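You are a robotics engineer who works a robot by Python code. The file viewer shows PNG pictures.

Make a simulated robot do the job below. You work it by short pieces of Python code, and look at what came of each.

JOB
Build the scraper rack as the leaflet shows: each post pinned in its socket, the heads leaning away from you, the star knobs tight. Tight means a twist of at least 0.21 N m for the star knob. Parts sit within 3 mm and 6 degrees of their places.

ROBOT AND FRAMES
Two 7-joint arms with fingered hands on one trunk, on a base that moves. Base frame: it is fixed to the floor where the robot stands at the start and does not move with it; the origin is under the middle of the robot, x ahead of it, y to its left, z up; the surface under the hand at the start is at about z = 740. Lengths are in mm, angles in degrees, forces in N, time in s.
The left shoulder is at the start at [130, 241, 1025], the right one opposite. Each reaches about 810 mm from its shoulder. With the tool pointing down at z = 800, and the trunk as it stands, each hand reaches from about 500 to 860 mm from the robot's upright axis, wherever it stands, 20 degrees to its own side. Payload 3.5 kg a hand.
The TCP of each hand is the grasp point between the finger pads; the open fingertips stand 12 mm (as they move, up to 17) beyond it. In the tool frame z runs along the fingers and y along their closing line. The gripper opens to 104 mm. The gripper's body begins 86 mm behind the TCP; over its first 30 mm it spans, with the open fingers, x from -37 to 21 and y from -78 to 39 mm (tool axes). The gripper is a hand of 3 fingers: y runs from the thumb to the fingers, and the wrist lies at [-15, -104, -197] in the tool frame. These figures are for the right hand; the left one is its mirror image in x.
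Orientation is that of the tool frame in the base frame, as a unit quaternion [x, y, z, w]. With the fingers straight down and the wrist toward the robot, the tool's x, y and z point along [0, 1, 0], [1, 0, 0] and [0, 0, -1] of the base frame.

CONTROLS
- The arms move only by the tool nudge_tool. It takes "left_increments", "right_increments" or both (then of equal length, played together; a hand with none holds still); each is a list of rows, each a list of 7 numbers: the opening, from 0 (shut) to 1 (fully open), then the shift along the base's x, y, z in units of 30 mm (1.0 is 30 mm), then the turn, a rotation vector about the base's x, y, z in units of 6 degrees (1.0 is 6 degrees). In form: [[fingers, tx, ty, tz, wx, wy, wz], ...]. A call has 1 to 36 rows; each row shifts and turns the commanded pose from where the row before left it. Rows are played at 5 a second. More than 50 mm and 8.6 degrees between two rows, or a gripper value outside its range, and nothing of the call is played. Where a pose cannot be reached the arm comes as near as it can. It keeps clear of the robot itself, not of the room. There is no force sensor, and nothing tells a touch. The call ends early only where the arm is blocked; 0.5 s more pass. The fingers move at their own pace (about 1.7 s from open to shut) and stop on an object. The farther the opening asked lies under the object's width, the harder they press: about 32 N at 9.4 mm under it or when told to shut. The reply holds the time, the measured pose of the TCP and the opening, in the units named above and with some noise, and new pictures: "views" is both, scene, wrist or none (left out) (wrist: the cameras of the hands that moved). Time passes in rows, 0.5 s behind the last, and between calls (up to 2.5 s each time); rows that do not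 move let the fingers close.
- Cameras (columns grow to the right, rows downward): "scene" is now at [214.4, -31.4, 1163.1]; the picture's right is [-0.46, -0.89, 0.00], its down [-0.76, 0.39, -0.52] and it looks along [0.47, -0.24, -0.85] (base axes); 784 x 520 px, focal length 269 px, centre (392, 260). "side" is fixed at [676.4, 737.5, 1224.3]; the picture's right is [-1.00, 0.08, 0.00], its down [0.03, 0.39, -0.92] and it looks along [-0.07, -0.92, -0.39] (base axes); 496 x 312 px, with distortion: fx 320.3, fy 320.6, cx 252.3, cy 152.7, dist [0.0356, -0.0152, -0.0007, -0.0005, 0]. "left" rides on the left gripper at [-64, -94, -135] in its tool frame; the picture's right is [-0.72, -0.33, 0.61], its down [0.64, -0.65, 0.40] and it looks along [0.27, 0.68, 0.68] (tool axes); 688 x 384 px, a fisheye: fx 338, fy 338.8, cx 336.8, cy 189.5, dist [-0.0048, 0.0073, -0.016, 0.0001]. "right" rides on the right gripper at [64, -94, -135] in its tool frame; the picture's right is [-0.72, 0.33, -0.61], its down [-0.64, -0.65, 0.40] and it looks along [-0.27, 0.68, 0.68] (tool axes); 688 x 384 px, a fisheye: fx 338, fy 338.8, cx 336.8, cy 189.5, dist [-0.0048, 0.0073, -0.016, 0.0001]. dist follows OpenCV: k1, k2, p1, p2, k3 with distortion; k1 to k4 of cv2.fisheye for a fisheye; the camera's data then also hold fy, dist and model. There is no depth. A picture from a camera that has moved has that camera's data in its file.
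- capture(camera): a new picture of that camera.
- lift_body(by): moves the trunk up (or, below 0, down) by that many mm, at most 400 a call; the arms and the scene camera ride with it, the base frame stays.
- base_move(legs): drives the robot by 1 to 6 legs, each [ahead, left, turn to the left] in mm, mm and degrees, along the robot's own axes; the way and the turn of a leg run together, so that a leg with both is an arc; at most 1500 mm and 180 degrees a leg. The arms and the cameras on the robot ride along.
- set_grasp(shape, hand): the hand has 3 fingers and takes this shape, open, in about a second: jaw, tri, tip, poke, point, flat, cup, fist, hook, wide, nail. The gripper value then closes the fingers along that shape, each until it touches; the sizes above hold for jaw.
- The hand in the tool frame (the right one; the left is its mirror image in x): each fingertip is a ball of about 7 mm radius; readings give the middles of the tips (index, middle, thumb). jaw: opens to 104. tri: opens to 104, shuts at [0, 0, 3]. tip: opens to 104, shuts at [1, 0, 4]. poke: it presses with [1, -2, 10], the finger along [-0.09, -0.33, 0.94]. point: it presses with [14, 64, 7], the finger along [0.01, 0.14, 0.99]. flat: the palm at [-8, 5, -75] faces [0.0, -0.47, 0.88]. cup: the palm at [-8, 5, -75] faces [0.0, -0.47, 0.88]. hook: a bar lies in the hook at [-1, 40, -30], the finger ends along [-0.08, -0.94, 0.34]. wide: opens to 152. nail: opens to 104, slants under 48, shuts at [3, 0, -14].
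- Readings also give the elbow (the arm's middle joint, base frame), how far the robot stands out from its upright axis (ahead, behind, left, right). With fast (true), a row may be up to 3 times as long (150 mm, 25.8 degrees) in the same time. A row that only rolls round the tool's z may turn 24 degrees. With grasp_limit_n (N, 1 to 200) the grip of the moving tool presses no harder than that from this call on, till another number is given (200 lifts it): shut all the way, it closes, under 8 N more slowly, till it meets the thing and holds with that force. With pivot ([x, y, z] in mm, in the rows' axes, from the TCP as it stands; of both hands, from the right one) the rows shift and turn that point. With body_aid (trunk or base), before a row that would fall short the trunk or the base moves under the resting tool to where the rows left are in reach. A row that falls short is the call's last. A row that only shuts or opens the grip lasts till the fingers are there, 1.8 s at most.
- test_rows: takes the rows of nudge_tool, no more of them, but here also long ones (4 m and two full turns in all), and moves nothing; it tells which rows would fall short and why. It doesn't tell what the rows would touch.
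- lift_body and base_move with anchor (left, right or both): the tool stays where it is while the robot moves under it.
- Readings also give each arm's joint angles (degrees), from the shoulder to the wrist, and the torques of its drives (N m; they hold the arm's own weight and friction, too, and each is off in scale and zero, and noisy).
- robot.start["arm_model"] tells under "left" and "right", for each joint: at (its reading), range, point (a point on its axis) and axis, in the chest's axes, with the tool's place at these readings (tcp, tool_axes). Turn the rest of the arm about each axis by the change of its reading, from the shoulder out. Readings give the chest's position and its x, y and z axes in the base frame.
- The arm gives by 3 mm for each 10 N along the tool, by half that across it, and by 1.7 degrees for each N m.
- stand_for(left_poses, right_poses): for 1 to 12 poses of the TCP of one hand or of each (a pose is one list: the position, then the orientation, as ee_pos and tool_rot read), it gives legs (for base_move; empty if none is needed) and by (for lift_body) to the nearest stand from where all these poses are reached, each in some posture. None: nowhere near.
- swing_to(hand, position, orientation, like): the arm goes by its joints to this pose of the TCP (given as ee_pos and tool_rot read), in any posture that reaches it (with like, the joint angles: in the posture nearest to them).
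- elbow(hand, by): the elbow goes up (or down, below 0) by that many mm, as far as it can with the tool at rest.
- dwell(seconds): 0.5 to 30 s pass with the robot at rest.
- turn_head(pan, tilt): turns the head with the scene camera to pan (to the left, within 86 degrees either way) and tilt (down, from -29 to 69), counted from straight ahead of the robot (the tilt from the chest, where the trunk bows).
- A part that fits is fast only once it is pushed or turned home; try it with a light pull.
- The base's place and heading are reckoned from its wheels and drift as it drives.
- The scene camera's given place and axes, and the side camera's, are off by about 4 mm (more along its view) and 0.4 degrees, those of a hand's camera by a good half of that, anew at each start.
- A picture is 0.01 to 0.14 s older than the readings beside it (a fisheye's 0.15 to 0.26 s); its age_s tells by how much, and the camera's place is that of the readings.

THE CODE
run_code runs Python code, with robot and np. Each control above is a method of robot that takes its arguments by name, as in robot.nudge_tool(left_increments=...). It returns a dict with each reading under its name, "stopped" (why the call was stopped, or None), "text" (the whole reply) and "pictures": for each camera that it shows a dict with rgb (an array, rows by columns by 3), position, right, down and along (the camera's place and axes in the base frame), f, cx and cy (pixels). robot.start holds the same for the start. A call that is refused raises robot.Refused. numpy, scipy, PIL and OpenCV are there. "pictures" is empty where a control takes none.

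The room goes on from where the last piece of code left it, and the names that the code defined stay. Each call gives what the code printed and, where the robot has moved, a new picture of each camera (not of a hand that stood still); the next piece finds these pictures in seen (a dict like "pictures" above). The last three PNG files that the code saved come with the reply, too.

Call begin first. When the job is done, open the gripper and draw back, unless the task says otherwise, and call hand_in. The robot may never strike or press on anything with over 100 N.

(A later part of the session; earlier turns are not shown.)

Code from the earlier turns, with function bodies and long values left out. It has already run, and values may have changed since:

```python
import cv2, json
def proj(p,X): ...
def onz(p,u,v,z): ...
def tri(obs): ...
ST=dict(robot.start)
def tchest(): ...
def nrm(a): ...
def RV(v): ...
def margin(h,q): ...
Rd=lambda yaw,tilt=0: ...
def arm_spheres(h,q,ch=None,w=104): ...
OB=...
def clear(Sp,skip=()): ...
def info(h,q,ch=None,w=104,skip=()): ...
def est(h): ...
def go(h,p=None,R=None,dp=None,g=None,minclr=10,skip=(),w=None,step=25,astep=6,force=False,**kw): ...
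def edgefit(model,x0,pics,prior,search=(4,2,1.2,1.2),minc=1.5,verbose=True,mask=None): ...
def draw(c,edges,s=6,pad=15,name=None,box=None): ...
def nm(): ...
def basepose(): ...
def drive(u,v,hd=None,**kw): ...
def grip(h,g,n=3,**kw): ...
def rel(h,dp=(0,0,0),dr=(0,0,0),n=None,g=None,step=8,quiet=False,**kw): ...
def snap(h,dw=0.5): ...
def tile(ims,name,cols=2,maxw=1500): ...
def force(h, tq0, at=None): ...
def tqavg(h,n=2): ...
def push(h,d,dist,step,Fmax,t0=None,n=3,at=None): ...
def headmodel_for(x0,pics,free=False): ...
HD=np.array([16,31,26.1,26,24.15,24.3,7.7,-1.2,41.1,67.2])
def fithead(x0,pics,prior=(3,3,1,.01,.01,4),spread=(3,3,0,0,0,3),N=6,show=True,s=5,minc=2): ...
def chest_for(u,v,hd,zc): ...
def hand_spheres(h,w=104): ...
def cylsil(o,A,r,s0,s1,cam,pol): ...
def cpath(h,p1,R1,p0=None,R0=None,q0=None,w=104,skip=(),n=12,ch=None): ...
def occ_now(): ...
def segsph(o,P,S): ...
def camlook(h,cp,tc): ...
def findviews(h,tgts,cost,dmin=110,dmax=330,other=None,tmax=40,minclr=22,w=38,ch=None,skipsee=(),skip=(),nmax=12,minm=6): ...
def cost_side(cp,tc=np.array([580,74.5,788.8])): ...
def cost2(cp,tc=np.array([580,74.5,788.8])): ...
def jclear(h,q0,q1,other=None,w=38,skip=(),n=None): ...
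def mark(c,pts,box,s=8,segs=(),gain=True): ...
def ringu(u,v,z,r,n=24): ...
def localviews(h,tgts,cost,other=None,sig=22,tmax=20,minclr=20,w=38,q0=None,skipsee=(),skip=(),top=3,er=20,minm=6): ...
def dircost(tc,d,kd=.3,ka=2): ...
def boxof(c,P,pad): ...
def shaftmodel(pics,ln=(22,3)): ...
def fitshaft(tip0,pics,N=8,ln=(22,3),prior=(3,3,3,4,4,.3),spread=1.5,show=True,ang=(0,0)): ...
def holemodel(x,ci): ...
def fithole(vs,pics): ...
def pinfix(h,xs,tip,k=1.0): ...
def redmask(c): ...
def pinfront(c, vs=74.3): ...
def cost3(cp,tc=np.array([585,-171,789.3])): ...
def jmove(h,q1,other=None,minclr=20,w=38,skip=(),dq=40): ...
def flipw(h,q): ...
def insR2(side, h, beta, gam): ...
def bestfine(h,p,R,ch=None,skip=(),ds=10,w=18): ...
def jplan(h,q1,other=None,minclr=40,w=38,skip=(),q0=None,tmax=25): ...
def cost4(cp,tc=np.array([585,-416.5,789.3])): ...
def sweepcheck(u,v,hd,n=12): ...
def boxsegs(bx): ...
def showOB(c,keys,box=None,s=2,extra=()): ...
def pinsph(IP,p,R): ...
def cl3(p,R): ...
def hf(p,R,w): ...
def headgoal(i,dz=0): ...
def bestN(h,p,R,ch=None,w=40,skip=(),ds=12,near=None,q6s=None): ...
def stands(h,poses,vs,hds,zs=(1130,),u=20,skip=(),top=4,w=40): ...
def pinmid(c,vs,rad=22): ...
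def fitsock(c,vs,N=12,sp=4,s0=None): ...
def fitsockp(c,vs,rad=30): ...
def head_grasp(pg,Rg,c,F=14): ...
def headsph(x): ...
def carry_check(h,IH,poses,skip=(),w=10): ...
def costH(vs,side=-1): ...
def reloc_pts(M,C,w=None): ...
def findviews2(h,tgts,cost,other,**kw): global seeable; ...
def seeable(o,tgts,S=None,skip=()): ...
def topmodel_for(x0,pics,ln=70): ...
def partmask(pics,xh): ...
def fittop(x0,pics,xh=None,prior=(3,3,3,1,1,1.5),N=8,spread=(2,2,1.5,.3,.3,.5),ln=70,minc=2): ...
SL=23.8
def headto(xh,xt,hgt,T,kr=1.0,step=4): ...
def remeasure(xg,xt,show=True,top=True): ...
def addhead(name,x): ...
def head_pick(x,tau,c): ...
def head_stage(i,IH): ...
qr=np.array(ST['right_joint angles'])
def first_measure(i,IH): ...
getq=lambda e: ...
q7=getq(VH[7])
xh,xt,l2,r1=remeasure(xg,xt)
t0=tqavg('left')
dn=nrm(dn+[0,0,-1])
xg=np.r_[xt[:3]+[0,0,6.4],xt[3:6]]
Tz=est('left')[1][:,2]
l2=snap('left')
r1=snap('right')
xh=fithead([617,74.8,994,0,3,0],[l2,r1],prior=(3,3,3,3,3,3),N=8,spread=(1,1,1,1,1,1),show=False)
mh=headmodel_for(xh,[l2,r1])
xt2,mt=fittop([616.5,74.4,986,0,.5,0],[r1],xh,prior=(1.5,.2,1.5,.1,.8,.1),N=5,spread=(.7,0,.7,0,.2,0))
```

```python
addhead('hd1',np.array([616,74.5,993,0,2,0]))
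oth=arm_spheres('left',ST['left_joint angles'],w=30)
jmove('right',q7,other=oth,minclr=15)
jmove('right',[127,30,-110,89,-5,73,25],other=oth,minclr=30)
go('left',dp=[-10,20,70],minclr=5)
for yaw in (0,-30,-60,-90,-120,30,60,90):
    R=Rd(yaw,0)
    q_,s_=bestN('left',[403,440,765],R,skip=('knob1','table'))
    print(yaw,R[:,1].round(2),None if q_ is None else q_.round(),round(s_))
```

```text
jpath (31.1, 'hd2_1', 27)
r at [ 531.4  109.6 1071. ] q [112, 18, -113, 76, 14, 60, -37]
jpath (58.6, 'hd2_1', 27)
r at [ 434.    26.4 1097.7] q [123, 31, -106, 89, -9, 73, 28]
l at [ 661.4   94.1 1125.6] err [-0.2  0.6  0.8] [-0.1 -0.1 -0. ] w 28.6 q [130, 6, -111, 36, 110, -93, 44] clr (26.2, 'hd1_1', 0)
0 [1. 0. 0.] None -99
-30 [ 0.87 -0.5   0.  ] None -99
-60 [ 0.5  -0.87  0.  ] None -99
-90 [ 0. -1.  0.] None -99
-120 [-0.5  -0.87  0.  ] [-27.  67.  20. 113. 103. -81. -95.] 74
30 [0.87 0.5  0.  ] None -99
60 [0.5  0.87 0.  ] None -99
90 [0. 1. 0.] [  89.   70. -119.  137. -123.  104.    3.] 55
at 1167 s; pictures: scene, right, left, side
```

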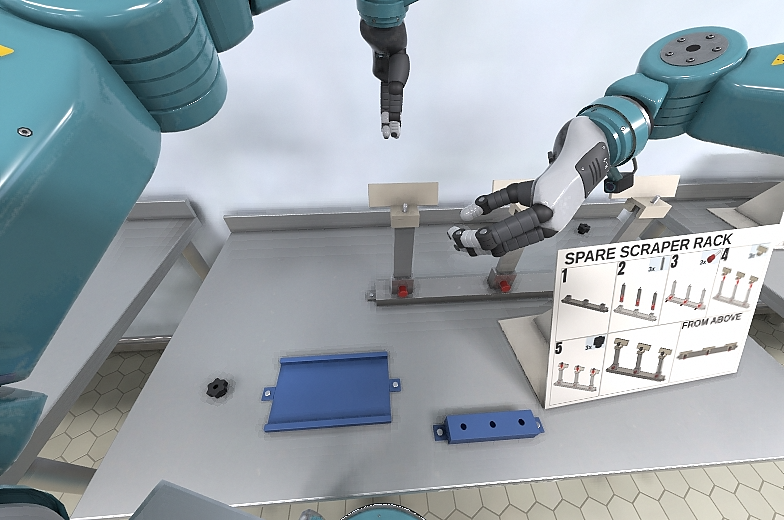

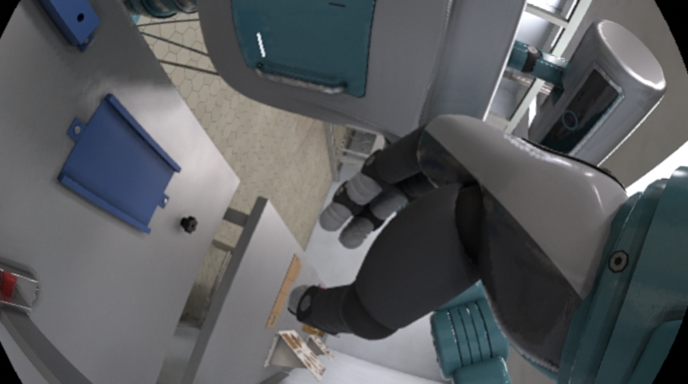

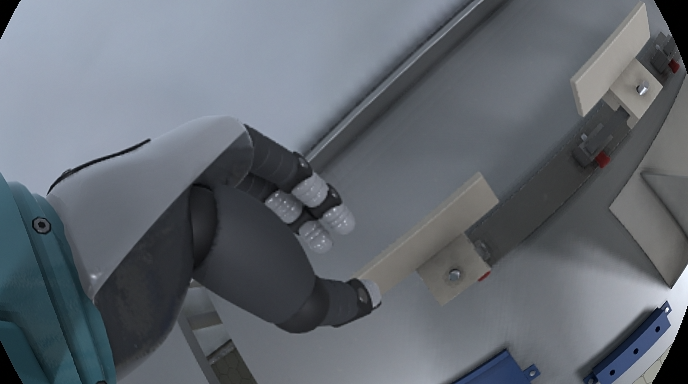

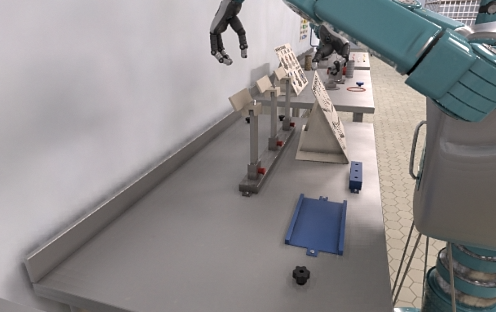

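```python
def yawscan(h,p,ch=None,yaws=range(-180,181,20),w=36):
    for yaw in yaws:
        R=Rd(yaw,0);q_,s_=bestN(h,p,R,ch,w,skip=('stud','hd','post'))
        H=hand_spheres(h,w)[:21];H[:,:3]=H[:,:3]@R.T+p
        H2=hand_spheres(h,24)[:21];H2[:,:3]=H2[:,:3]@R.T+p
        sk=[k for k in OB if not k.endswith('_1') or not k.startswith('hd')]
        print(yaw,None if q_ is None else (q_.round().astype(int).tolist(),round(s_),round(margin(h,q_))),clear(H,sk),clear(H2,sk))
yawscan('left',np.array([616,74.5,1015]))
print();yawscan('right',np.array([616,74.5,1015]))
```

```text
-180 None (0.5, 'hd1_1', 14) (5.5, 'hd1_1', 15)
-160 None (1.8, 'hd1_1', 14) (6.9, 'hd1_1', 15)
-140 ([115, 2, -129, 20, -14, 102, 76], 60, 13) (5.7, 'hd1_1', 14) (9.8, 'hd1_1', 14)
-120 ([108, 20, -85, 51, 125, -87, -69], 75, 28) (11.7, 'hd1_1', 14) (14.4, 'hd1_1', 14)
-100 ([102, 28, -74, 68, 109, -77, -42], 75, 38) (16.6, 'hd1_1', 7) (15.7, 'hd1_1', 7)
-80 ([103, 33, -76, 81, 98, -69, -14], 75, 46) (8.8, 'hd1_1', 7) (9.8, 'hd1_1', 7)
-60 ([104, 36, -79, 91, 84, -67, 15], 75, 48) (2.7, 'hd1_1', 7) (4.7, 'hd1_1', 9)
-40 ([107, 34, -82, 96, 71, -72, 43], 75, 43) (-3.8, 'hd1_1', 9) (-1.9, 'hd1_1', 9)
-20 ([109, 30, -85, 97, 64, -83, 66], 75, 32) (-5.2, 'hd1_1', 9) (-4.5, 'hd1_1', 9)
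0 ([120, 24, -99, 94, 70, -86, 89], 75, 29) (-5.0, 'hd1_1', 2) (-3.3, 'hd1_1', 2)
20 ([127, 15, -110, 86, 80, -90, 107], 75, 25) (-4.9, 'hd1_1', 2) (-3.1, 'hd1_1', 2)
40 ([130, 5, -119, 75, -87, 94, -61], 71, 21) (-1.3, 'hd1_1', 2) (1.0, 'hd1_1', 2)
60 ([130, -4, -127, 60, -74, 99, -52], 66, 16) (6.6, 'hd1_1', 0) (8.6, 'hd1_1', 2)
80 ([125, -13, -135, 39, -63, 109, -47], 56, 6) (13.2, 'hd1_1', 0) (14.2, 'hd1_1', 0)
100 None (19.0, 'hd1_1', 14) (19.9, 'hd1_1', 14)
120 None (11.7, 'hd1_1', 14) (14.4, 'hd1_1', 14)
140 None (5.7, 'hd1_1', 14) (9.8, 'hd1_1', 14)
160 None (1.8, 'hd1_1', 14) (6.9, 'hd1_1', 15)
180 None (0.5, 'hd1_1', 14) (5.5, 'hd1_1', 15)

-180 None (0.5, 'hd1_1', 14) (5.5, 'hd1_1', 15)
-160 None (1.8, 'hd1_1', 14) (6.9, 'hd1_1', 15)
-140 None (5.7, 'hd1_1', 14) (9.8, 'hd1_1', 14)
-120 None (11.7, 'hd1_1', 14) (14.4, 'hd1_1', 14)
-100 None (19.0, 'hd1_1', 14) (19.9, 'hd1_1', 14)
-80 None (13.2, 'hd1_1', 0) (14.2, 'hd1_1', 0)
-60 None (6.6, 'hd1_1', 0) (8.6, 'hd1_1', 2)
-40 ([113, -19, -91, 49, 64, -93, 87], 54, 4) (-1.3, 'hd1_1', 2) (1.0, 'hd1_1', 2)
-20 ([111, -9, -87, 62, 63, -85, 74], 64, 14) (-4.9, 'hd1_1', 2) (-3.1, 'hd1_1', 2)
0 ([112, -3, -89, 68, 69, -73, 56], 70, 20) (-5.0, 'hd1_1', 2) (-3.3, 'hd1_1', 2)
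20 ([110, 1, -87, 67, 79, -64, 32], 74, 24) (-5.2, 'hd1_1', 9) (-4.5, 'hd1_1', 9)
40 ([113, 1, -94, 60, 102, -56, 1], 74, 24) (-3.8, 'hd1_1', 9) (-1.9, 'hd1_1', 9)
60 ([109, -4, -86, 44, 112, -66, -32], 69, 19) (2.7, 'hd1_1', 7) (4.7, 'hd1_1', 9)
80 None (8.8, 'hd1_1', 7) (9.8, 'hd1_1', 7)
100 None (16.6, 'hd1_1', 7) (15.7, 'hd1_1', 7)
120 None (11.7, 'hd1_1', 14) (14.4, 'hd1_1', 14)
140 None (5.7, 'hd1_1', 14) (9.8, 'hd1_1', 14)
160 None (1.8, 'hd1_1', 14) (6.9, 'hd1_1', 15)
180 None (0.5, 'hd1_1', 14) (5.5, 'hd1_1', 15)
at 1167 s; pictures: none, as the robot has not moved
```

```python
P1=np.array([616,74.5,1020.])
poses=[(P1,Rd(y)) for y in(-50,-110,-170)]+[(np.array([403,440,762.]),Rd(-60))]
res=stands('left',poses,vs=range(-100,161,40),hds=(-40,-30,-20,-10,0),zs=(1135,),u=18,skip=('stud','hd','post','knob'),top=6)
print(tchest()[0],basepose())
```

```text
[  85.37  140.75 1132.7 ] (np.float64(15.824794377220515), np.float64(163.28604551066613), np.float64(-18.226447235065194))
at 1167 s; pictures: none, as the robot has not moved
```

```python
res=stands('left',poses[:3],vs=range(-100,261,40),hds=(-50,-40,-30,-20,-10,0),zs=(1135,),u=18,skip=('stud','hd','post','knob'),top=6)
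print()
for y in (0,-60,-120,60):
    print('yaw',y)
    res2=stands('left',[(np.array([403,440,762.]),Rd(y))],vs=range(-100,261,60),hds=(-30,-15,0,15),zs=(1135,),u=18,skip=('stud','hd','post','knob'),top=3)
```

```text
63 (18, 220, -50, 1135) trunk 54.0
     q=[58, 68, -19, 120, -113, 93, -145] m=22 hand=(193.2, 'sock1', 0) arm=(266.6, 'cradle', 5) self=206 el=[ 542.  399. 1066.]
     q=[77, 71, -42, 95, 107, -86, -36] m=29 hand=(191.5, 'wall', 26) arm=(192.1, 'wall', 14) self=264 el=[ 550.  394. 1102.]
     q=[130, 52, -122, 66, -36, 102, 72] m=13 hand=(136.0, 'wall', 26) arm=(136.6, 'wall', 14) self=221 el=[ 554.  302. 1214.]
63 (18, 260, -50, 1135) trunk 54.0
     q=[75, 66, -39, 116, 66, -90, 39] m=25 hand=(193.0, 'sock1', 0) arm=(287.2, 'cradle', 5) self=217 el=[ 554.  412. 1087.]
     q=[76, 61, -36, 91, -81, 90, 147] m=25 hand=(191.4, 'wall', 26) arm=(192.2, 'wall', 14) self=245 el=[ 558.  387. 1082.]
     q=[131, 41, -134, 57, -25, 99, 66] m=13 hand=(136.0, 'wall', 26) arm=(136.6, 'wall', 14) self=196 el=[ 543.  293. 1232.]
63 (18, 180, -50, 1135) trunk 54.0
     q=[40, 67, 4, 124, -112, 98, -150] m=17 hand=(193.2, 'sock1', 0) arm=(238.5, 'cradle', 6) self=202 el=[ 527.  380. 1042.]
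     q=[59, 73, -20, 98, -73, 91, 142] m=24 hand=(191.5, 'wall', 26) arm=(192.2, 'wall', 14) self=270 el=[ 538.  379. 1085.]
     q=[134, 59, -125, 72, -38, 102, 72] m=13 hand=(136.0, 'wall', 26) arm=(136.6, 'wall', 14) self=238 el=[ 552.  300. 1212.]
62 (18, 180, -40, 1135) trunk 55.8
     q=[80, 65, -46, 116, 70, -85, 34] m=28 hand=(193.0, 'sock1', 0) arm=(290.5, 'cradle', 5) self=199 el=[ 524.  414. 1095.]
     q=[83, 58, -45, 90, 104, -90, -39] m=25 hand=(191.5, 'wall', 26) arm=(192.1, 'wall', 14) self=238 el=[ 535.  381. 1092.]
     q=[131, 36, -135, 58, -24, 101, 61] m=12 hand=(136.0, 'wall', 26) arm=(136.6, 'wall', 14) self=182 el=[ 526.  276. 1239.]
62 (18, 220, -40, 1135) trunk 55.8
     q=[91, 60, -59, 112, 69, -83, 38] m=32 hand=(193.0, 'sock1', 0) arm=(297.5, 'wall', 14) self=211 el=[ 536.  423. 1112.]
     q=[89, 53, -54, 85, 104, -86, -38] m=29 hand=(191.5, 'wall', 26) arm=(192.1, 'wall', 14) self=226 el=[ 542.  392. 1104.]
     q=[126, 29, -132, 48, -22, 103, 62] m=12 hand=(136.0, 'wall', 26) arm=(136.6, 'wall', 14) self=161 el=[ 523.  274. 1228.]
62 (18, 140, -40, 1135) trunk 55.8
     q=[65, 68, -27, 119, 72, -89, 29] m=25 hand=(193.0, 'sock1', 0) arm=(269.4, 'cradle', 6) self=194 el=[ 509.  400. 1075.]
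     q=[88, 68, -55, 93, 112, -86, -43] m=29 hand=(191.5, 'wall', 26) arm=(192.1, 'wall', 14) self=257 el=[ 522.  384. 1114.]
     q=[129, 46, -123, 65, -35, 103, 66] m=12 hand=(136.0, 'wall', 26) arm=(136.6, 'wall', 14) self=207 el=[ 533.  284. 1221.]

yaw 0
75 (18, -100, 15, 1135) trunk 78.3
     q=[21, 26, 20, 97, 41, -81, -28] m=34 hand=(10.9, 'table', 0) arm=(129.0, 'table', 10) self=148 el=[ 76. 309. 871.]
75 (18, -40, 15, 1135) trunk 78.3
     q=[16, 21, 16, 108, 35, -83, -21] m=32 hand=(11.0, 'table', 0) arm=(123.6, 'table', 10) self=130 el=[ 64. 343. 856.]
75 (18, 20, 15, 1135) trunk 78.3
     q=[15, 8, 16, 117, 24, -88, -22] m=27 hand=(10.9, 'table', 0) arm=(108.8, 'table', 9) self=75 el=[ 76. 338. 836.]
yaw -60
75 (18, -100, 0, 1135) trunk 107.8
     q=[3, 61, 16, 73, 98, -83, -86] m=32 hand=(11.0, 'table', 0) arm=(174.2, 'table', 14) self=255 el=[118. 408. 989.]
75 (18, -100, 15, 1135) trunk 78.3
     q=[49, 54, -32, 63, 98, -81, -85] m=34 hand=(11.0, 'table', 0) arm=(174.2, 'table', 14) self=229 el=[113. 418. 994.]
75 (18, -40, 0, 1135) trunk 107.8
     q=[-3, 56, 20, 89, 93, -80, -75] m=35 hand=(11.0, 'table', 0) arm=(174.2, 'table', 14) self=245 el=[ 96. 457. 970.]
yaw -120
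75 (18, -40, 15, 1135) trunk 78.3
     q=[94, 42, -117, 50, 135, -88, -137] m=27 hand=(11.0, 'table', 0) arm=(174.1, 'table', 14) self=199 el=[ 227.  454. 1084.]
75 (18, 20, 15, 1135) trunk 78.3
     q=[86, 46, -98, 66, 121, -86, -122] m=29 hand=(11.0, 'table', 0) arm=(174.2, 'table', 14) self=206 el=[ 209.  523. 1065.]
75 (18, 80, 15, 1135) trunk 78.3
     q=[73, 44, -77, 76, 108, -89, -108] m=26 hand=(11.0, 'table', 0) arm=(174.2, 'table', 14) self=201 el=[ 201.  574. 1024.]
yaw 60
75 (18, -100, 0, 1135) trunk 107.8
     q=[-15, 54, 17, 116, 20, -81, 74] m=28 hand=(11.1, 'table', 0) arm=(158.0, 'cradle', 14) self=239 el=[ 60. 389. 966.]
75 (18, -100, 15, 1135) trunk 78.3
     q=[25, 4, 19, 106, -15, -86, 22] m=27 hand=(10.9, 'table', 0) arm=(88.9, 'table', 8) self=59 el=[128. 212. 845.]
75 (18, -40, 15, 1135) trunk 78.3
     q=[89, 62, -109, 113, 34, -77, 114] m=31 hand=(11.1, 'table', 0) arm=(157.9, 'cradle', 14) self=226 el=[ 135.  503. 1085.]
at 1167 s; pictures: none, as the robot has not moved
```

```python
K1=np.array([403,440,765.])
for y in(-110,-120,-135,-150):
    q_,s_=bestN('left',K1,Rd(y),skip=('knob1','table'),q6s=-1);print(y,info('left',q_,w=40),round(s_))
    q_,s_=bestN('left',K1+[0,0,120],Rd(y),skip=('knob1','table'),q6s=-1);print('   up',info('left',q_,w=40),round(s_))
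q=np.array(ST['left_joint angles']);p0,R0=est('left')
for p,R in [([600,300,1080],Rd(-40)),([520,420,1000],Rd(-100)),(K1+[0,0,130],Rd(-135)),(K1,Rd(-135))]:
    c=cpath('left',np.array(p,float),R,p0,R0,q,36,('knob1',));print(p,c);q=c['q'];p0,R0=np.array(p,float),R
```

```text
-110 q=[40, 98, -70, 115, 128, -47, -103] m=29 hand=(-2.6, 'knob1', 0) arm=(167.4, 'knob1', 14) self=198 el=[ 277.  649. 1146.] 62
   up none -99
-120 q=[-27, 67, 20, 113, 103, -81, -95] m=31 hand=(-5.5, 'knob1', 0) arm=(167.0, 'knob1', 14) self=194 el=[ 224.  644. 1025.] 74
   up none -99
-135 q=[-15, 70, 8, 111, 103, -86, -104] m=29 hand=(-6.5, 'knob1', 14) arm=(167.0, 'knob1', 14) self=192 el=[ 252.  639. 1029.] 73
   up none -99
-150 q=[-1, 74, -8, 110, 102, -91, -113] m=24 hand=(-3.0, 'knob1', 7) arm=(167.9, 'knob1', 14) self=191 el=[ 279.  633. 1036.] 71
   up q=[126, 95, -123, 119, 120, -95, -107] m=20 hand=(108.2, 'knob1', 7) arm=(281.2, 'knob1', 13) self=181 el=[ 280.  648. 1115.] 58
[600, 300, 1080] {'q': array([ 141.8,   70.3, -109.6,  109.9,   97.5,  -68. ,   18.7]), 'clr': (64.9, 'hd1_1', 0), 'm': 26, 'err': 0.0, 'self': 124}
[520, 420, 1000] {'q': array([ 134.4,   88.7, -111. ,  101.7,  127.3,  -87. ,  -65.8]), 'clr': (141.8, 'hd1_1', 4), 'm': 28, 'err': 0.0, 'self': 207}
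[403. 440. 895.] {'q': array([ 126.8,  100.7, -119.6,  120. ,  120.6,  -92.5,  -95.8]), 'clr': (144.0, 'table', 7), 'm': 23, 'err': 0.0, 'self': 180}
[403. 440. 765.] {'q': array([ 115.7,   90.1, -138.3,  110.8,  117.5,  -66.7, -111.7]), 'clr': (14.0, 'table', 7), 'm': 9, 'err': 0.0, 'self': 181}
at 1167 s; pictures: none, as the robot has not moved
```

```python
poses=[(P1,Rd(-75)),(P1,Rd(-135)),(P1+[0,0,18],Rd(30)),(K1,Rd(-110)),(K1+[0,0,120],Rd(-110))]
res=stands('left',poses,vs=range(-60,161,40),hds=(-40,-30,-20,-10,0),zs=(1135,),u=18,skip=('stud','hd','post','knob'),top=5)
```

```text
at 1167 s; pictures: none, as the robot has not moved
```

```python
sk=('stud','hd','post','knob')
for v in (-40,20,80,140):
  for hd in(-30,-15,0):
    ch=chest_for(18,v,hd,1135)
    a=[(y,round(bestN('left',P1,Rd(y),ch,40,sk)[1])) for y in(30,-20,-75,-105,-135)]
    b=[(y,round(min(bestN('left',K1,Rd(y),ch,40,sk)[1],bestN('left',K1+[0,0,100],Rd(y),ch,40,sk)[1]))) for y in(0,-45,-90,-135)]
    print(v,hd,a,b)
```

```text
-40 -30 [(30, 58), (-20, 63), (-75, 71), (-105, 70), (-135, 69)] [(0, -99), (-45, -99), (-90, -99), (-135, -99)]
-40 -15 [(30, 72), (-20, 75), (-75, 75), (-105, 75), (-135, 69)] [(0, -99), (-45, -99), (-90, -99), (-135, -99)]
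-40 0 [(30, 75), (-20, 75), (-75, 75), (-105, 75), (-135, -99)] [(0, -99), (-45, -99), (-90, 68), (-135, 63)]
20 -30 [(30, 64), (-20, 66), (-75, 75), (-105, 74), (-135, 71)] [(0, -99), (-45, -99), (-90, -99), (-135, -99)]
20 -15 [(30, 73), (-20, 75), (-75, 75), (-105, 75), (-135, 72)] [(0, -99), (-45, -99), (-90, -99), (-135, -99)]
20 0 [(30, 75), (-20, 75), (-75, 75), (-105, 75), (-135, -99)] [(0, -99), (-45, -99), (-90, 71), (-135, 67)]
80 -30 [(30, 69), (-20, 73), (-75, 75), (-105, 75), (-135, 75)] [(0, -99), (-45, -99), (-90, -99), (-135, -99)]
80 -15 [(30, 75), (-20, 75), (-75, 75), (-105, 75), (-135, 72)] [(0, -99), (-45, -99), (-90, -99), (-135, -99)]
80 0 [(30, 71), (-20, 75), (-75, 75), (-105, 74), (-135, -99)] [(0, -99), (-45, -99), (-90, 74), (-135, 71)]
140 -30 [(30, 73), (-20, 75), (-75, 75), (-105, 75), (-135, 75)] [(0, -99), (-45, -99), (-90, -99), (-135, -99)]
140 -15 [(30, 75), (-20, 75), (-75, 75), (-105, 75), (-135, 67)] [(0, -99), (-45, -99), (-90, -99), (-135, 62)]
140 0 [(30, 60), (-20, 75), (-75, 75), (-105, -99), (-135, -99)] [(0, -99), (-45, 60), (-90, 75), (-135, 75)]
at 1167 s; pictures: none, as the robot has not moved
```

```python
oth=arm_spheres('left',ST['left_joint angles'],w=30)
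jmove('right',qr,other=oth,minclr=30)
go('left',[600,260,1125],Rd(-30),minclr=30)
print(sweepcheck(16,163,0))
```

```text
jpath (93.4, 'leaf', 27)
r at [ 370.6 -184.1 1135. ] q [135, 70, -110, 98, -14, 68, 106]
l at [ 601.4  259.3 1123. ] err [ 1.4 -0.7 -2. ] [-0.2 -0.4 -0.1] w 28.6 q [148, 60, -111, 108, 96, -71, 36] clr (79.7, 'hd1_1', 0)
{'left': (134.2, 'hd1_1', 0), 'right': (115.2, 'leaf', 14), 'trunk': 70.2}
at 1172 s; pictures: scene, right, left, side
```

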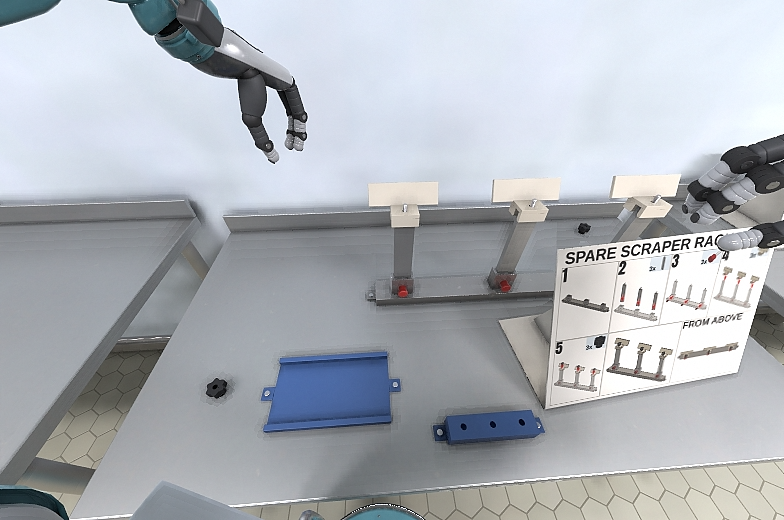

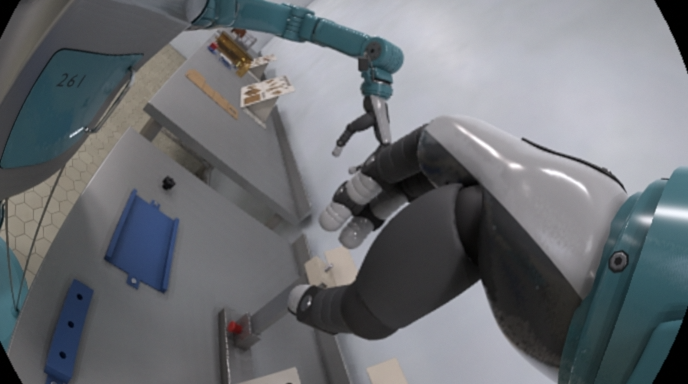

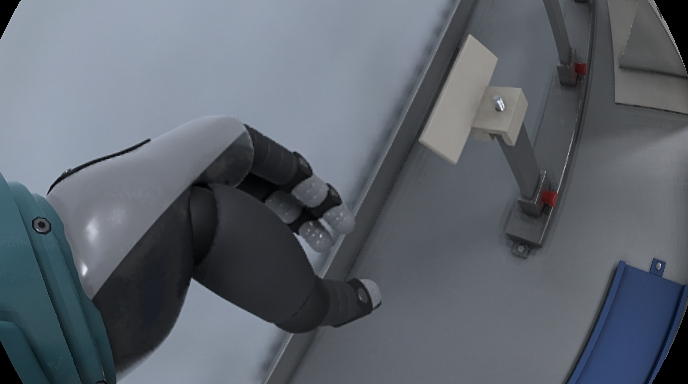

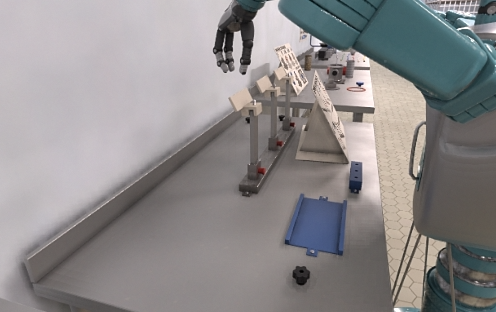

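```python
u0,v0,a0=basepose()
drive(u0,v0,0)
print(basepose(),est('left')[0])
q=np.array(ST['left_joint angles']);p0,R0=est('left')
WAY=[([480,440,980],Rd(-90)),(K1+[0,0,90],Rd(-110)),(K1,Rd(-110))]
for p,R in WAY:
    c=cpath('left',np.array(p,float),R,p0,R0,q,36,('knob1',));print(p,c);q=c['q'];p0,R0=np.array(p,float),R
```

```text
l p [ 541.5  436.2 1123.8] z [0.004, -0.001, -1.0] y [0.979, -0.203, 0.004] w 28.6 q [148, 60, -111, 108, 96, -72, 36] el [ 233.  652. 1246.]
r p [ 462.8  -57.3 1135.7] z [0.037, 0.545, -0.838] y [-0.05, 0.838, 0.543] w 36.8 q [135, 70, -110, 98, -14, 69, 106] el [ 223. -350. 1189.]
base [ 18. 163.] -0.2 chest [  90.  163. 1131.] t 1173.2
(np.float64(17.703571485015587), np.float64(163.27202483931157), np.float64(-0.22644723506519426)) [ 541.3   436.48 1123.47]
[480, 440, 980] {'q': array([ 122.4,   67.1, -107.6,  101. ,  130.6,  -71.4,  -62.7]), 'clr': (225.0, 'cradle', 0), 'm': 24, 'err': 0.0, 'self': 194}
[403. 440. 855.] {'q': array([ 109.2,   71.7, -114.2,  111.4,  124.8,  -65.1,  -84.3]), 'clr': (104.0, 'table', 7), 'm': 33, 'err': 0.0, 'self': 192}
[403. 440. 765.] {'q': array([  97.6,   66. , -117.9,  104.1,  123.8,  -54.2,  -93.5]), 'clr': (14.0, 'table', 0), 'm': 29, 'err': 0.1, 'self': 193}
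at 1173 s; pictures: scene, right, left, side
```

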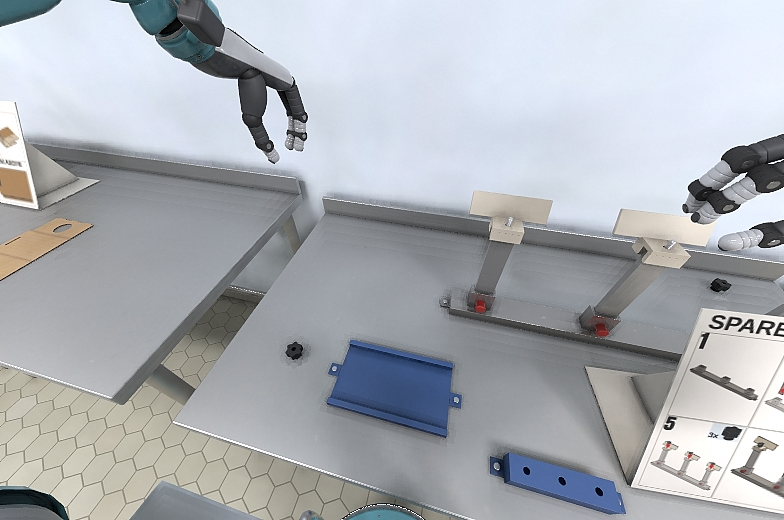

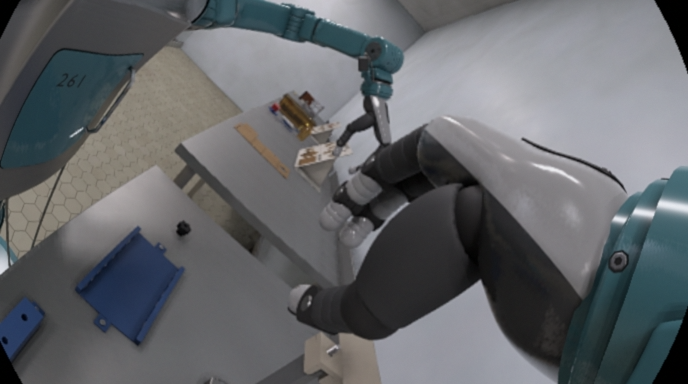

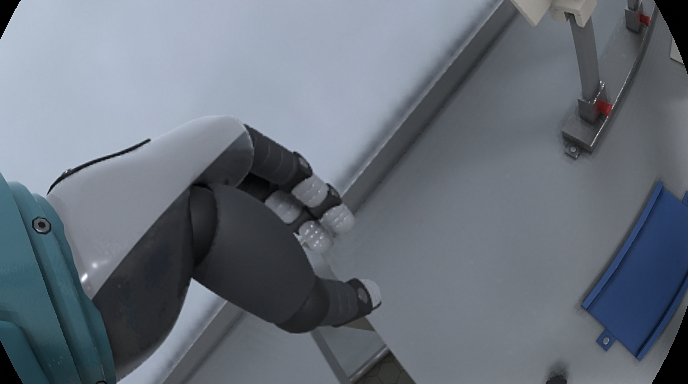

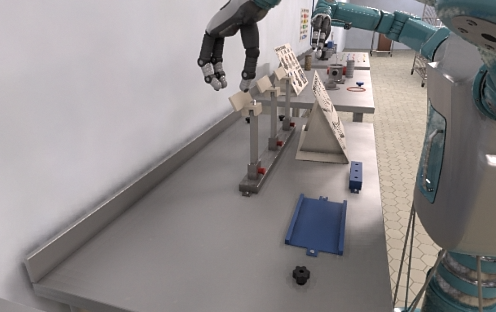

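```python
grip('left',50/104,n=2)
go('left',*WAY[0],minclr=30)
go('left',K1+[0,0,70],Rd(-110),minclr=25);ka=snap('left')
R=Rd(-110)
pt=K1-R@[-50,-70,0]+[0,0,25]
go('left',pt,R,minclr=20);kb=snap('left')
pt=K1-R@[-45,45,0]+[0,0,30]
go('left',K1+[0,0,45],R,minclr=15)
go('left',pt,R,minclr=15);kc=snap('left')
tile([mark(c,[K1],boxof(c,[K1-[0,0,10]],50),7) for c in(ka,kb,kc)],nm(),cols=2)
```

```text
l width 47.6 tips [[-5.5, 32.6, 4.6], [11.0, 31.7, 4.1], [0.5, -33.3, 3.4]] None
l at [479.1 439.1 978.3] err [-0.9 -0.9 -1.7] [ 0.  -0.3 -0. ] w 47.6 q [120, 67, -106, 101, 130, -71, -62] clr (210.0, 'knob1', 0)
l at [403.  439.2 834.8] err [-0.  -0.8 -0.2] [0.2 0.2 0.1] w 47.6 q [103, 71, -112, 110, 123, -63, -86] clr (58.8, 'knob1', 0)
l at [426.5 359.9 789.6] err [ 0.4  2.8 -0.4] [ 0.  -0.2  0.1] w 47.5 q [100, 55, -116, 106, 122, -50, -80] clr (22.0, 'cradle', 0)
l at [405.1 440.5 809.4] err [ 2.1  0.5 -0.6] [0.2 0.2 0.1] w 47.5 q [101, 69, -114, 108, 123, -60, -88] clr (22.2, 'knob1', 14)
l at [458.6 464.6 795.4] err [-2.  -2.3  0.4] [-0.4  0.2  0. ] w 47.5 q [99, 62, -112, 90, 130, -65, -99] clr (23.1, 'knob1', 0)
at 1185 s; pictures: scene, left, side, p0131.png
```

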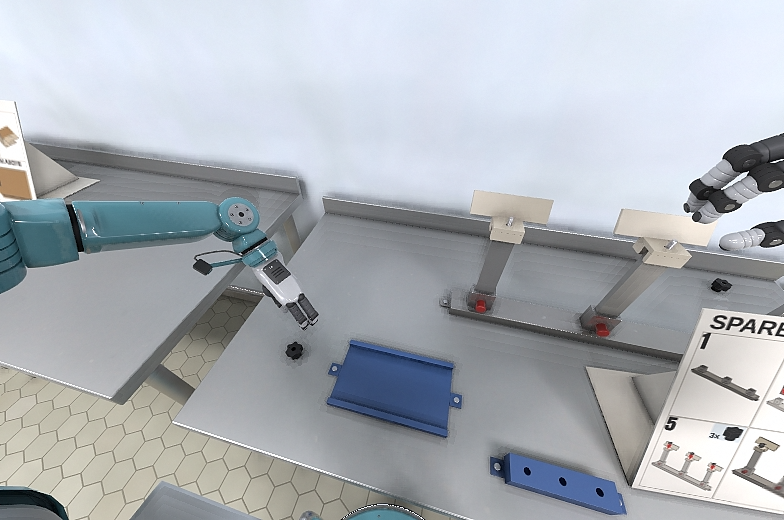

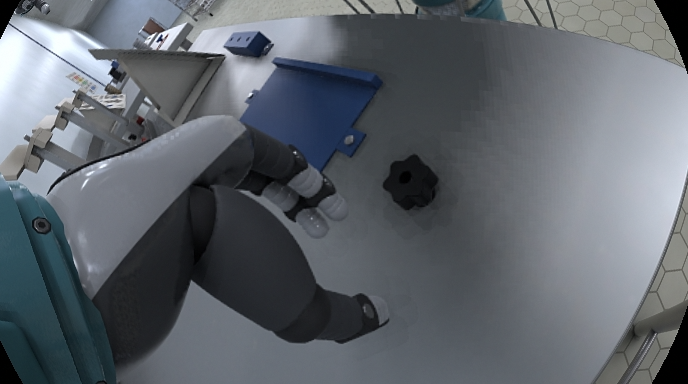

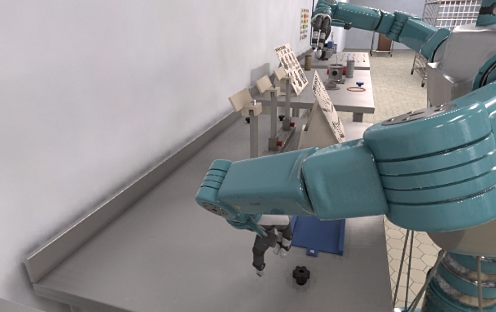

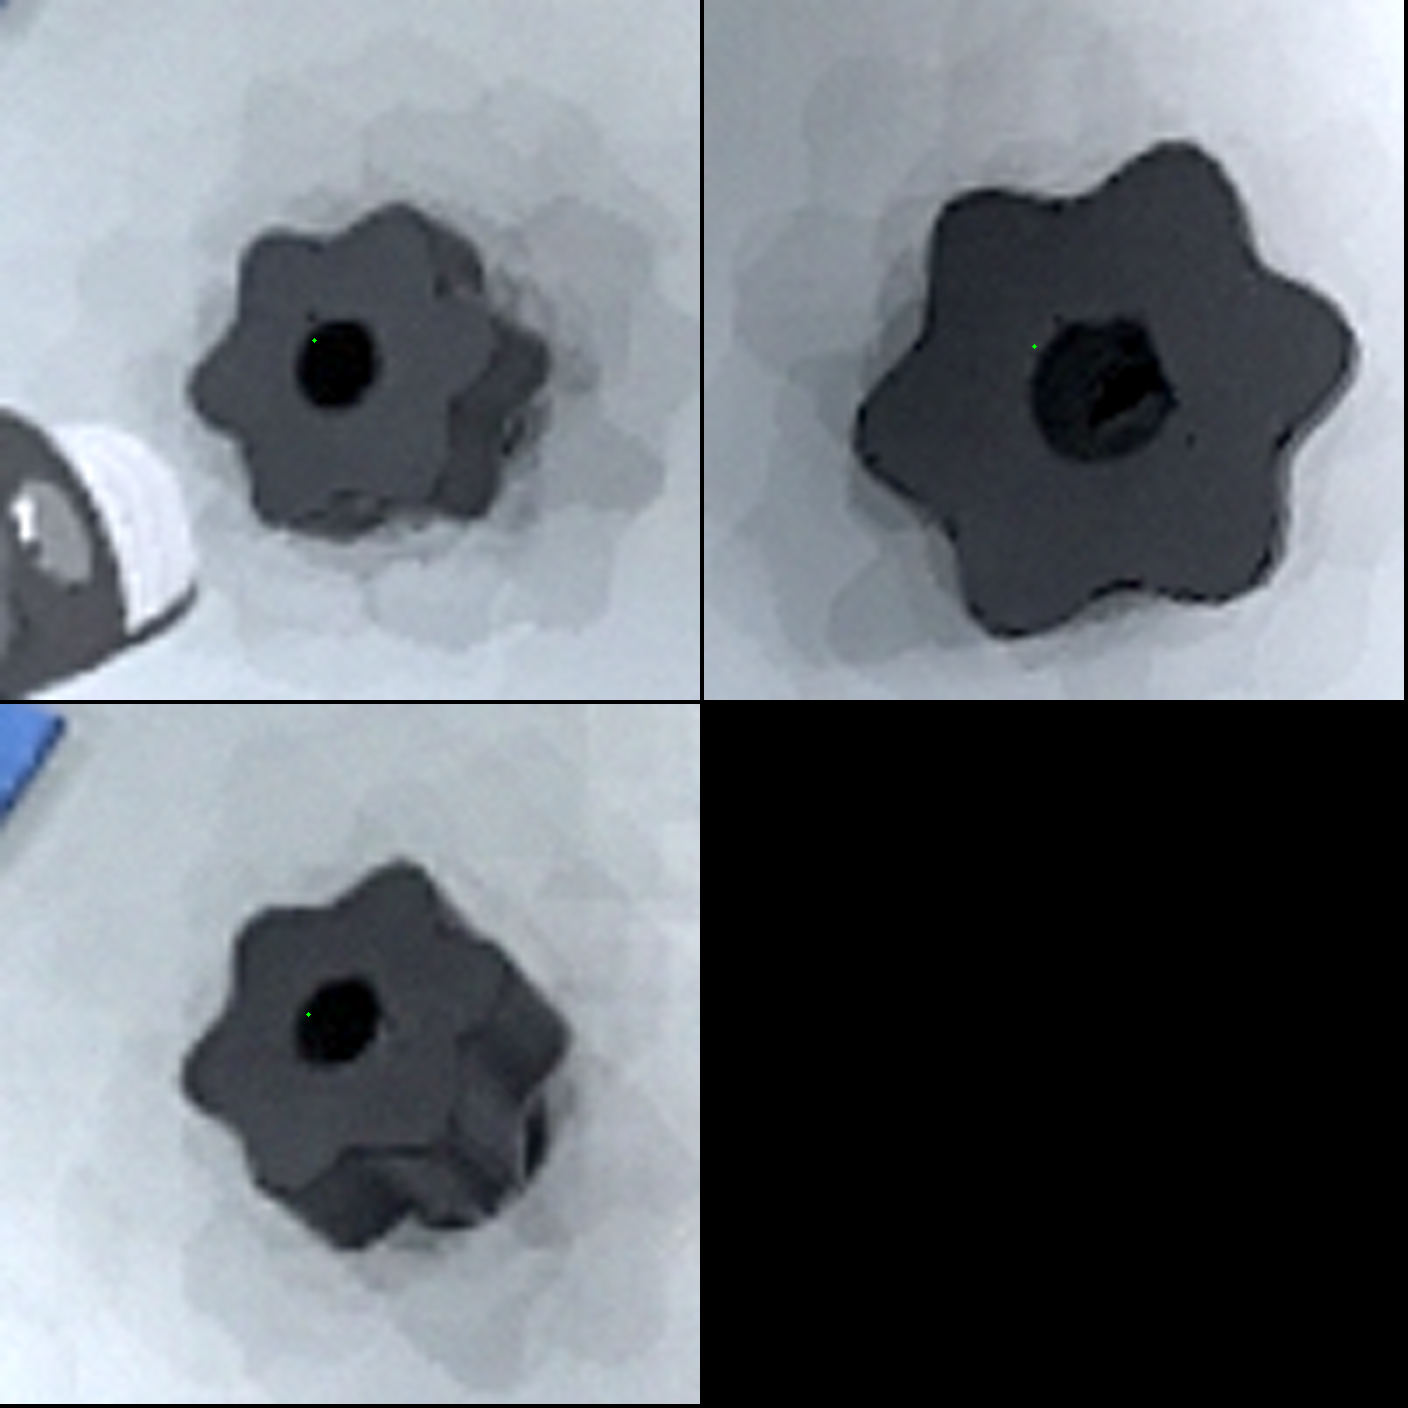

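```python
from scipy.ndimage import map_coordinates,gaussian_filter
def holepix(c,P,rad=4.8,span=3):
    # centre of the dark hole on the knob's top, by a disc template around the predicted place
    g=c['rgb'].astype(float).mean(2);best=None
    t=np.linspace(0,2*np.pi,32,endpoint=False);e=np.c_[np.cos(t),np.sin(t),0*t]
    uc=proj(c,[P])[0];ui=proj(c,P+e*(rad-.7))-uc;uo=proj(c,P+e*(rad+.7))-uc
    for it,(sp,st) in enumerate(((span*2.5,.5),(.6,.1))):
        o=np.array([[a,b] for a in np.arange(-sp,sp+.01,st) for b in np.arange(-sp,sp+.01,st)])+uc
        s=np.clip(map_coordinates(g,(o[:,None]+uo).transpose(2,0,1)[::-1],order=1)-map_coordinates(g,(o[:,None]+ui).transpose(2,0,1)[::-1],order=1),-15,15).mean(1)
        uc=o[s.argmax()]
    return uc,s.max()
obs=[]
for c in(ka,kb,kc):
    u,s_=holepix(c,K1+[0,0,0],span=5);print(u,s_);obs.append((c,*u))
Kc,err=tri(obs);print(Kc,err)
# outline from the top view
g=kb['rgb'].astype(float).mean(2);th=np.arange(0,360,3.);rs=np.arange(8,22,.05);prof=[]
Kb=onz(kb,*obs[1][1:],Kc[2])
for a in th:
    d=np.array([np.cos(np.radians(a)),np.sin(np.radians(a)),0]);uv=proj(kb,Kb+np.outer(rs,d));v=map_coordinates(g,uv.T[::-1],order=1)
    lo=v[:20].mean();hi=v[-30:].mean();prof.append(rs[np.argmax(v>(lo+hi*.9)/2)])
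prof=np.array(prof);print(prof.round(1))
for k in(1,2,6,12,18):
    z=(prof*np.exp(-1j*k*np.radians(th))).mean()*2;print(k,round(abs(z),2),round(-np.degrees(np.angle(z))/k,1))
print(prof.mean(),kb['position'])
```

```text
[408.86 286.58] 14.897973873327764
[517.43 322.37] 13.867759359603511
[404.59 177.13] 12.475410458617983
[402.81 446.03 768.68] [0.4, 0.3, 0.3]
[15.7 16.  16.5 16.7 16.9 16.9 16.7 16.3 16.  15.6 15.2 15.1 14.7 14.7 14.2 14.3 14.2 14.1 14.3 14.7 15.2 15.5 16.1 16.4 16.6 16.8 17.  16.7 16.5 15.9 15.5
 14.9 14.3 14.  13.7 13.5 13.7 14.1 14.6 15.1 15.7 16.2 16.5 16.7 16.7 16.6 16.3 16.  15.5 14.9 14.4 13.8 13.4 13.  12.9 13.  13.3 13.7 14.1 14.5 14.9 15.3
 15.7 16.1 16.2 16.5 16.5 16.3 15.9 15.3 14.8 14.1 13.7 13.2 12.9 12.9 13.  13.2 13.5 14.  14.5 15.3 15.8 16.2 16.6 16.8 16.8 16.5 16.1 15.6 15.1 14.5 14.
 14.1 13.8 13.4 13.5 13.8 14.1 14.6 15.1 15.8 16.2 16.6 16.9 17.  17.  16.8 16.4 15.8 15.4 15.  14.7 14.4 14.3 13.7 13.7 13.8 14.1 14.8]
1 0.38 21.6
2 0.12 -70.1
6 1.63 14.9
12 0.04 9.9
18 0.04 0.7
15.096666666666769 [396.21 470.95 924.24]
at 1185 s; pictures: none, as the robot has not moved
```

```python
KD=np.array([15.0,1.65,13.,10.,28.,4.7])  # R0,A,star thickness,hub radius,height,hole radius
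def knobR(x): return RV([x[3],x[4],0])@RV([0,0,x[5]])
def knobrings(x,kd=None,n=72):
    kd=KD if kd is None else kd;o=np.array(x[:3]);R=knobR(x);t=np.arange(n)*2*np.pi/n;e=np.c_[np.cos(t),np.sin(t),0*t]
    st=e*(kd[0]+kd[1]*np.cos(6*t))[:,None];W_=lambda P,z:o+(P+[0,0,z])@R.T
    return [W_(st,0),W_(st,-kd[2]),W_(e*kd[3],-kd[2]),W_(e*kd[3],-kd[4]),W_(e*kd[5],0)]
def knobsil(c,x,kd=None,ss=6):
    Rg_=[proj(c,r) for r in knobrings(x,kd)];A=np.vstack(Rg_);o=np.floor(A.min(0))-3;sz=(np.ceil(A.max(0))+4-o).astype(int)
    m=np.zeros((sz[1]*ss,sz[0]*ss),np.uint8);T_=lambda u:np.round(((u-o+.5)*ss-.5)*16).astype(np.int32)
    for a,b in((0,1),(2,3)):
        ua,ub=T_(Rg_[a]),T_(Rg_[b]);cv2.fillPoly(m,[ua],1,shift=4);cv2.fillPoly(m,[ub],1,shift=4)
        for i in range(len(ua)):cv2.fillConvexPoly(m,np.array([ua[i-1],ua[i],ub[i],ub[i-1]]),1,shift=4)
    return m,o,ss
def knobmodel_for(x,pics,kd=None,hole=True,freekd=False):
    # the visible silhouette edges, chosen once at x
    sel=[]
    for c in pics:
        m,o,ss=knobsil(c,x,kd);me=cv2.erode(m,np.ones((7,7),np.uint8));rg=knobrings(x,kd);s=[]
        for ri in(0,1,3):
            u=proj(c,(rg[ri]+np.roll(rg[ri],-1,0))/2);ij=np.round((u-o+.5)*ss-.5).astype(int)
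            s+=[(ri,i) for i in range(len(u)) if not me[ij[i,1],ij[i,0]] and (ri!=3 or i%2==0)]
        up=(c['position']-x[:3])@knobR(x)[:,2]/np.linalg.norm(c['position']-x[:3])
        if hole and up>.4:s+=[(4,i) for i in range(0,72,4)]
        hub=[]
        A=-knobR(x)[:,2];k_=KD if kd is None else kd
        es,_,_=cylsil(np.array(x[:3]),A,k_[3],k_[2],k_[4],c['position'],-1)
        for j,(P,Q,_,_) in enumerate(es):
            for t in np.arange(0,1,.2):
                ij=np.round((proj(c,[P+(Q-P)*(t+.1)])[0]-o+.5)*ss-.5).astype(int)
                if not me[ij[1],ij[0]]:hub.append((j,t))
        sel.append((s,hub))
    def mdl(xx,ci):
        k_=xx[6:12] if freekd else (KD if kd is None else kd);rg=knobrings(xx,k_);out=[];n=72;R=knobR(xx)
        for ri,i in sel[ci][0]:
            st=4 if ri==4 else 2 if ri==3 else 1;P,Q=rg[ri][i],rg[ri][(i+st)%n]
            ins=(P+Q)/2+np.cross(R[:,2],nrm(Q-P))*1.5+R[:,2]*{0:-.5,1:.5,3:.5,4:0}[ri]
            out.append((P,Q,-1,ins))
        es,_,_=cylsil(np.array(xx[:3]),-R[:,2],k_[3],k_[2],k_[4],pics[ci]['position'],-1)
        for j,t in sel[ci][1]:P,Q,pl,ins=es[j];out.append((P+(Q-P)*t,P+(Q-P)*(t+.2),-1,ins))
        return out
    return mdl
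def showknob(c,x,s=8,pad=28,kd=None,extra=()):
    rg=knobrings(x,kd);return mark(c,[],boxof(c,[x[:3],x[:3]-knobR(x)[:,2]*KD[4]],pad),s,segs=[np.vstack([r,r[:1]]) for r in(rg[0],rg[1],rg[3],rg[4])]+list(extra))
x=np.r_[Kc,0,0,14.9];pics=[ka,kb,kc]
xx=np.r_[x,KD]
for it in range(3):
    m=knobmodel_for(xx[:6],pics,xx[6:],freekd=True)
    xx=edgefit(m,xx,pics,[1,1,1,.01,.01,3,.5,.3,2,2,.5,.3],search=(3,2,1.2))
tile([showknob(c,xx[:6],kd=xx[6:],pad=42,s=7) for c in pics],nm())
```

```text
fit [402.92 445.97 768.18  -0.    -0.    14.71  14.81   1.9   12.89   9.14  26.39   4.55] sd [0.02 0.03 0.08 0.01 0.01 0.11 0.02 0.02 0.14 0.1  0.23 0.03] n 270 med 0.24
fit [402.92 445.97 768.15  -0.    -0.    14.69  14.8    1.91  12.86   9.15  26.22   4.55] sd [0.02 0.03 0.08 0.01 0.01 0.12 0.02 0.02 0.13 0.12 0.27 0.03] n 266 med 0.23
fit [402.92 445.97 768.15  -0.    -0.    14.69  14.8    1.91  12.85   9.2   26.14   4.55] sd [0.02 0.03 0.08 0.01 0.01 0.12 0.02 0.02 0.13 0.12 0.27 0.03] n 267 med 0.23
at 1185 s; pictures: p0132.png
```

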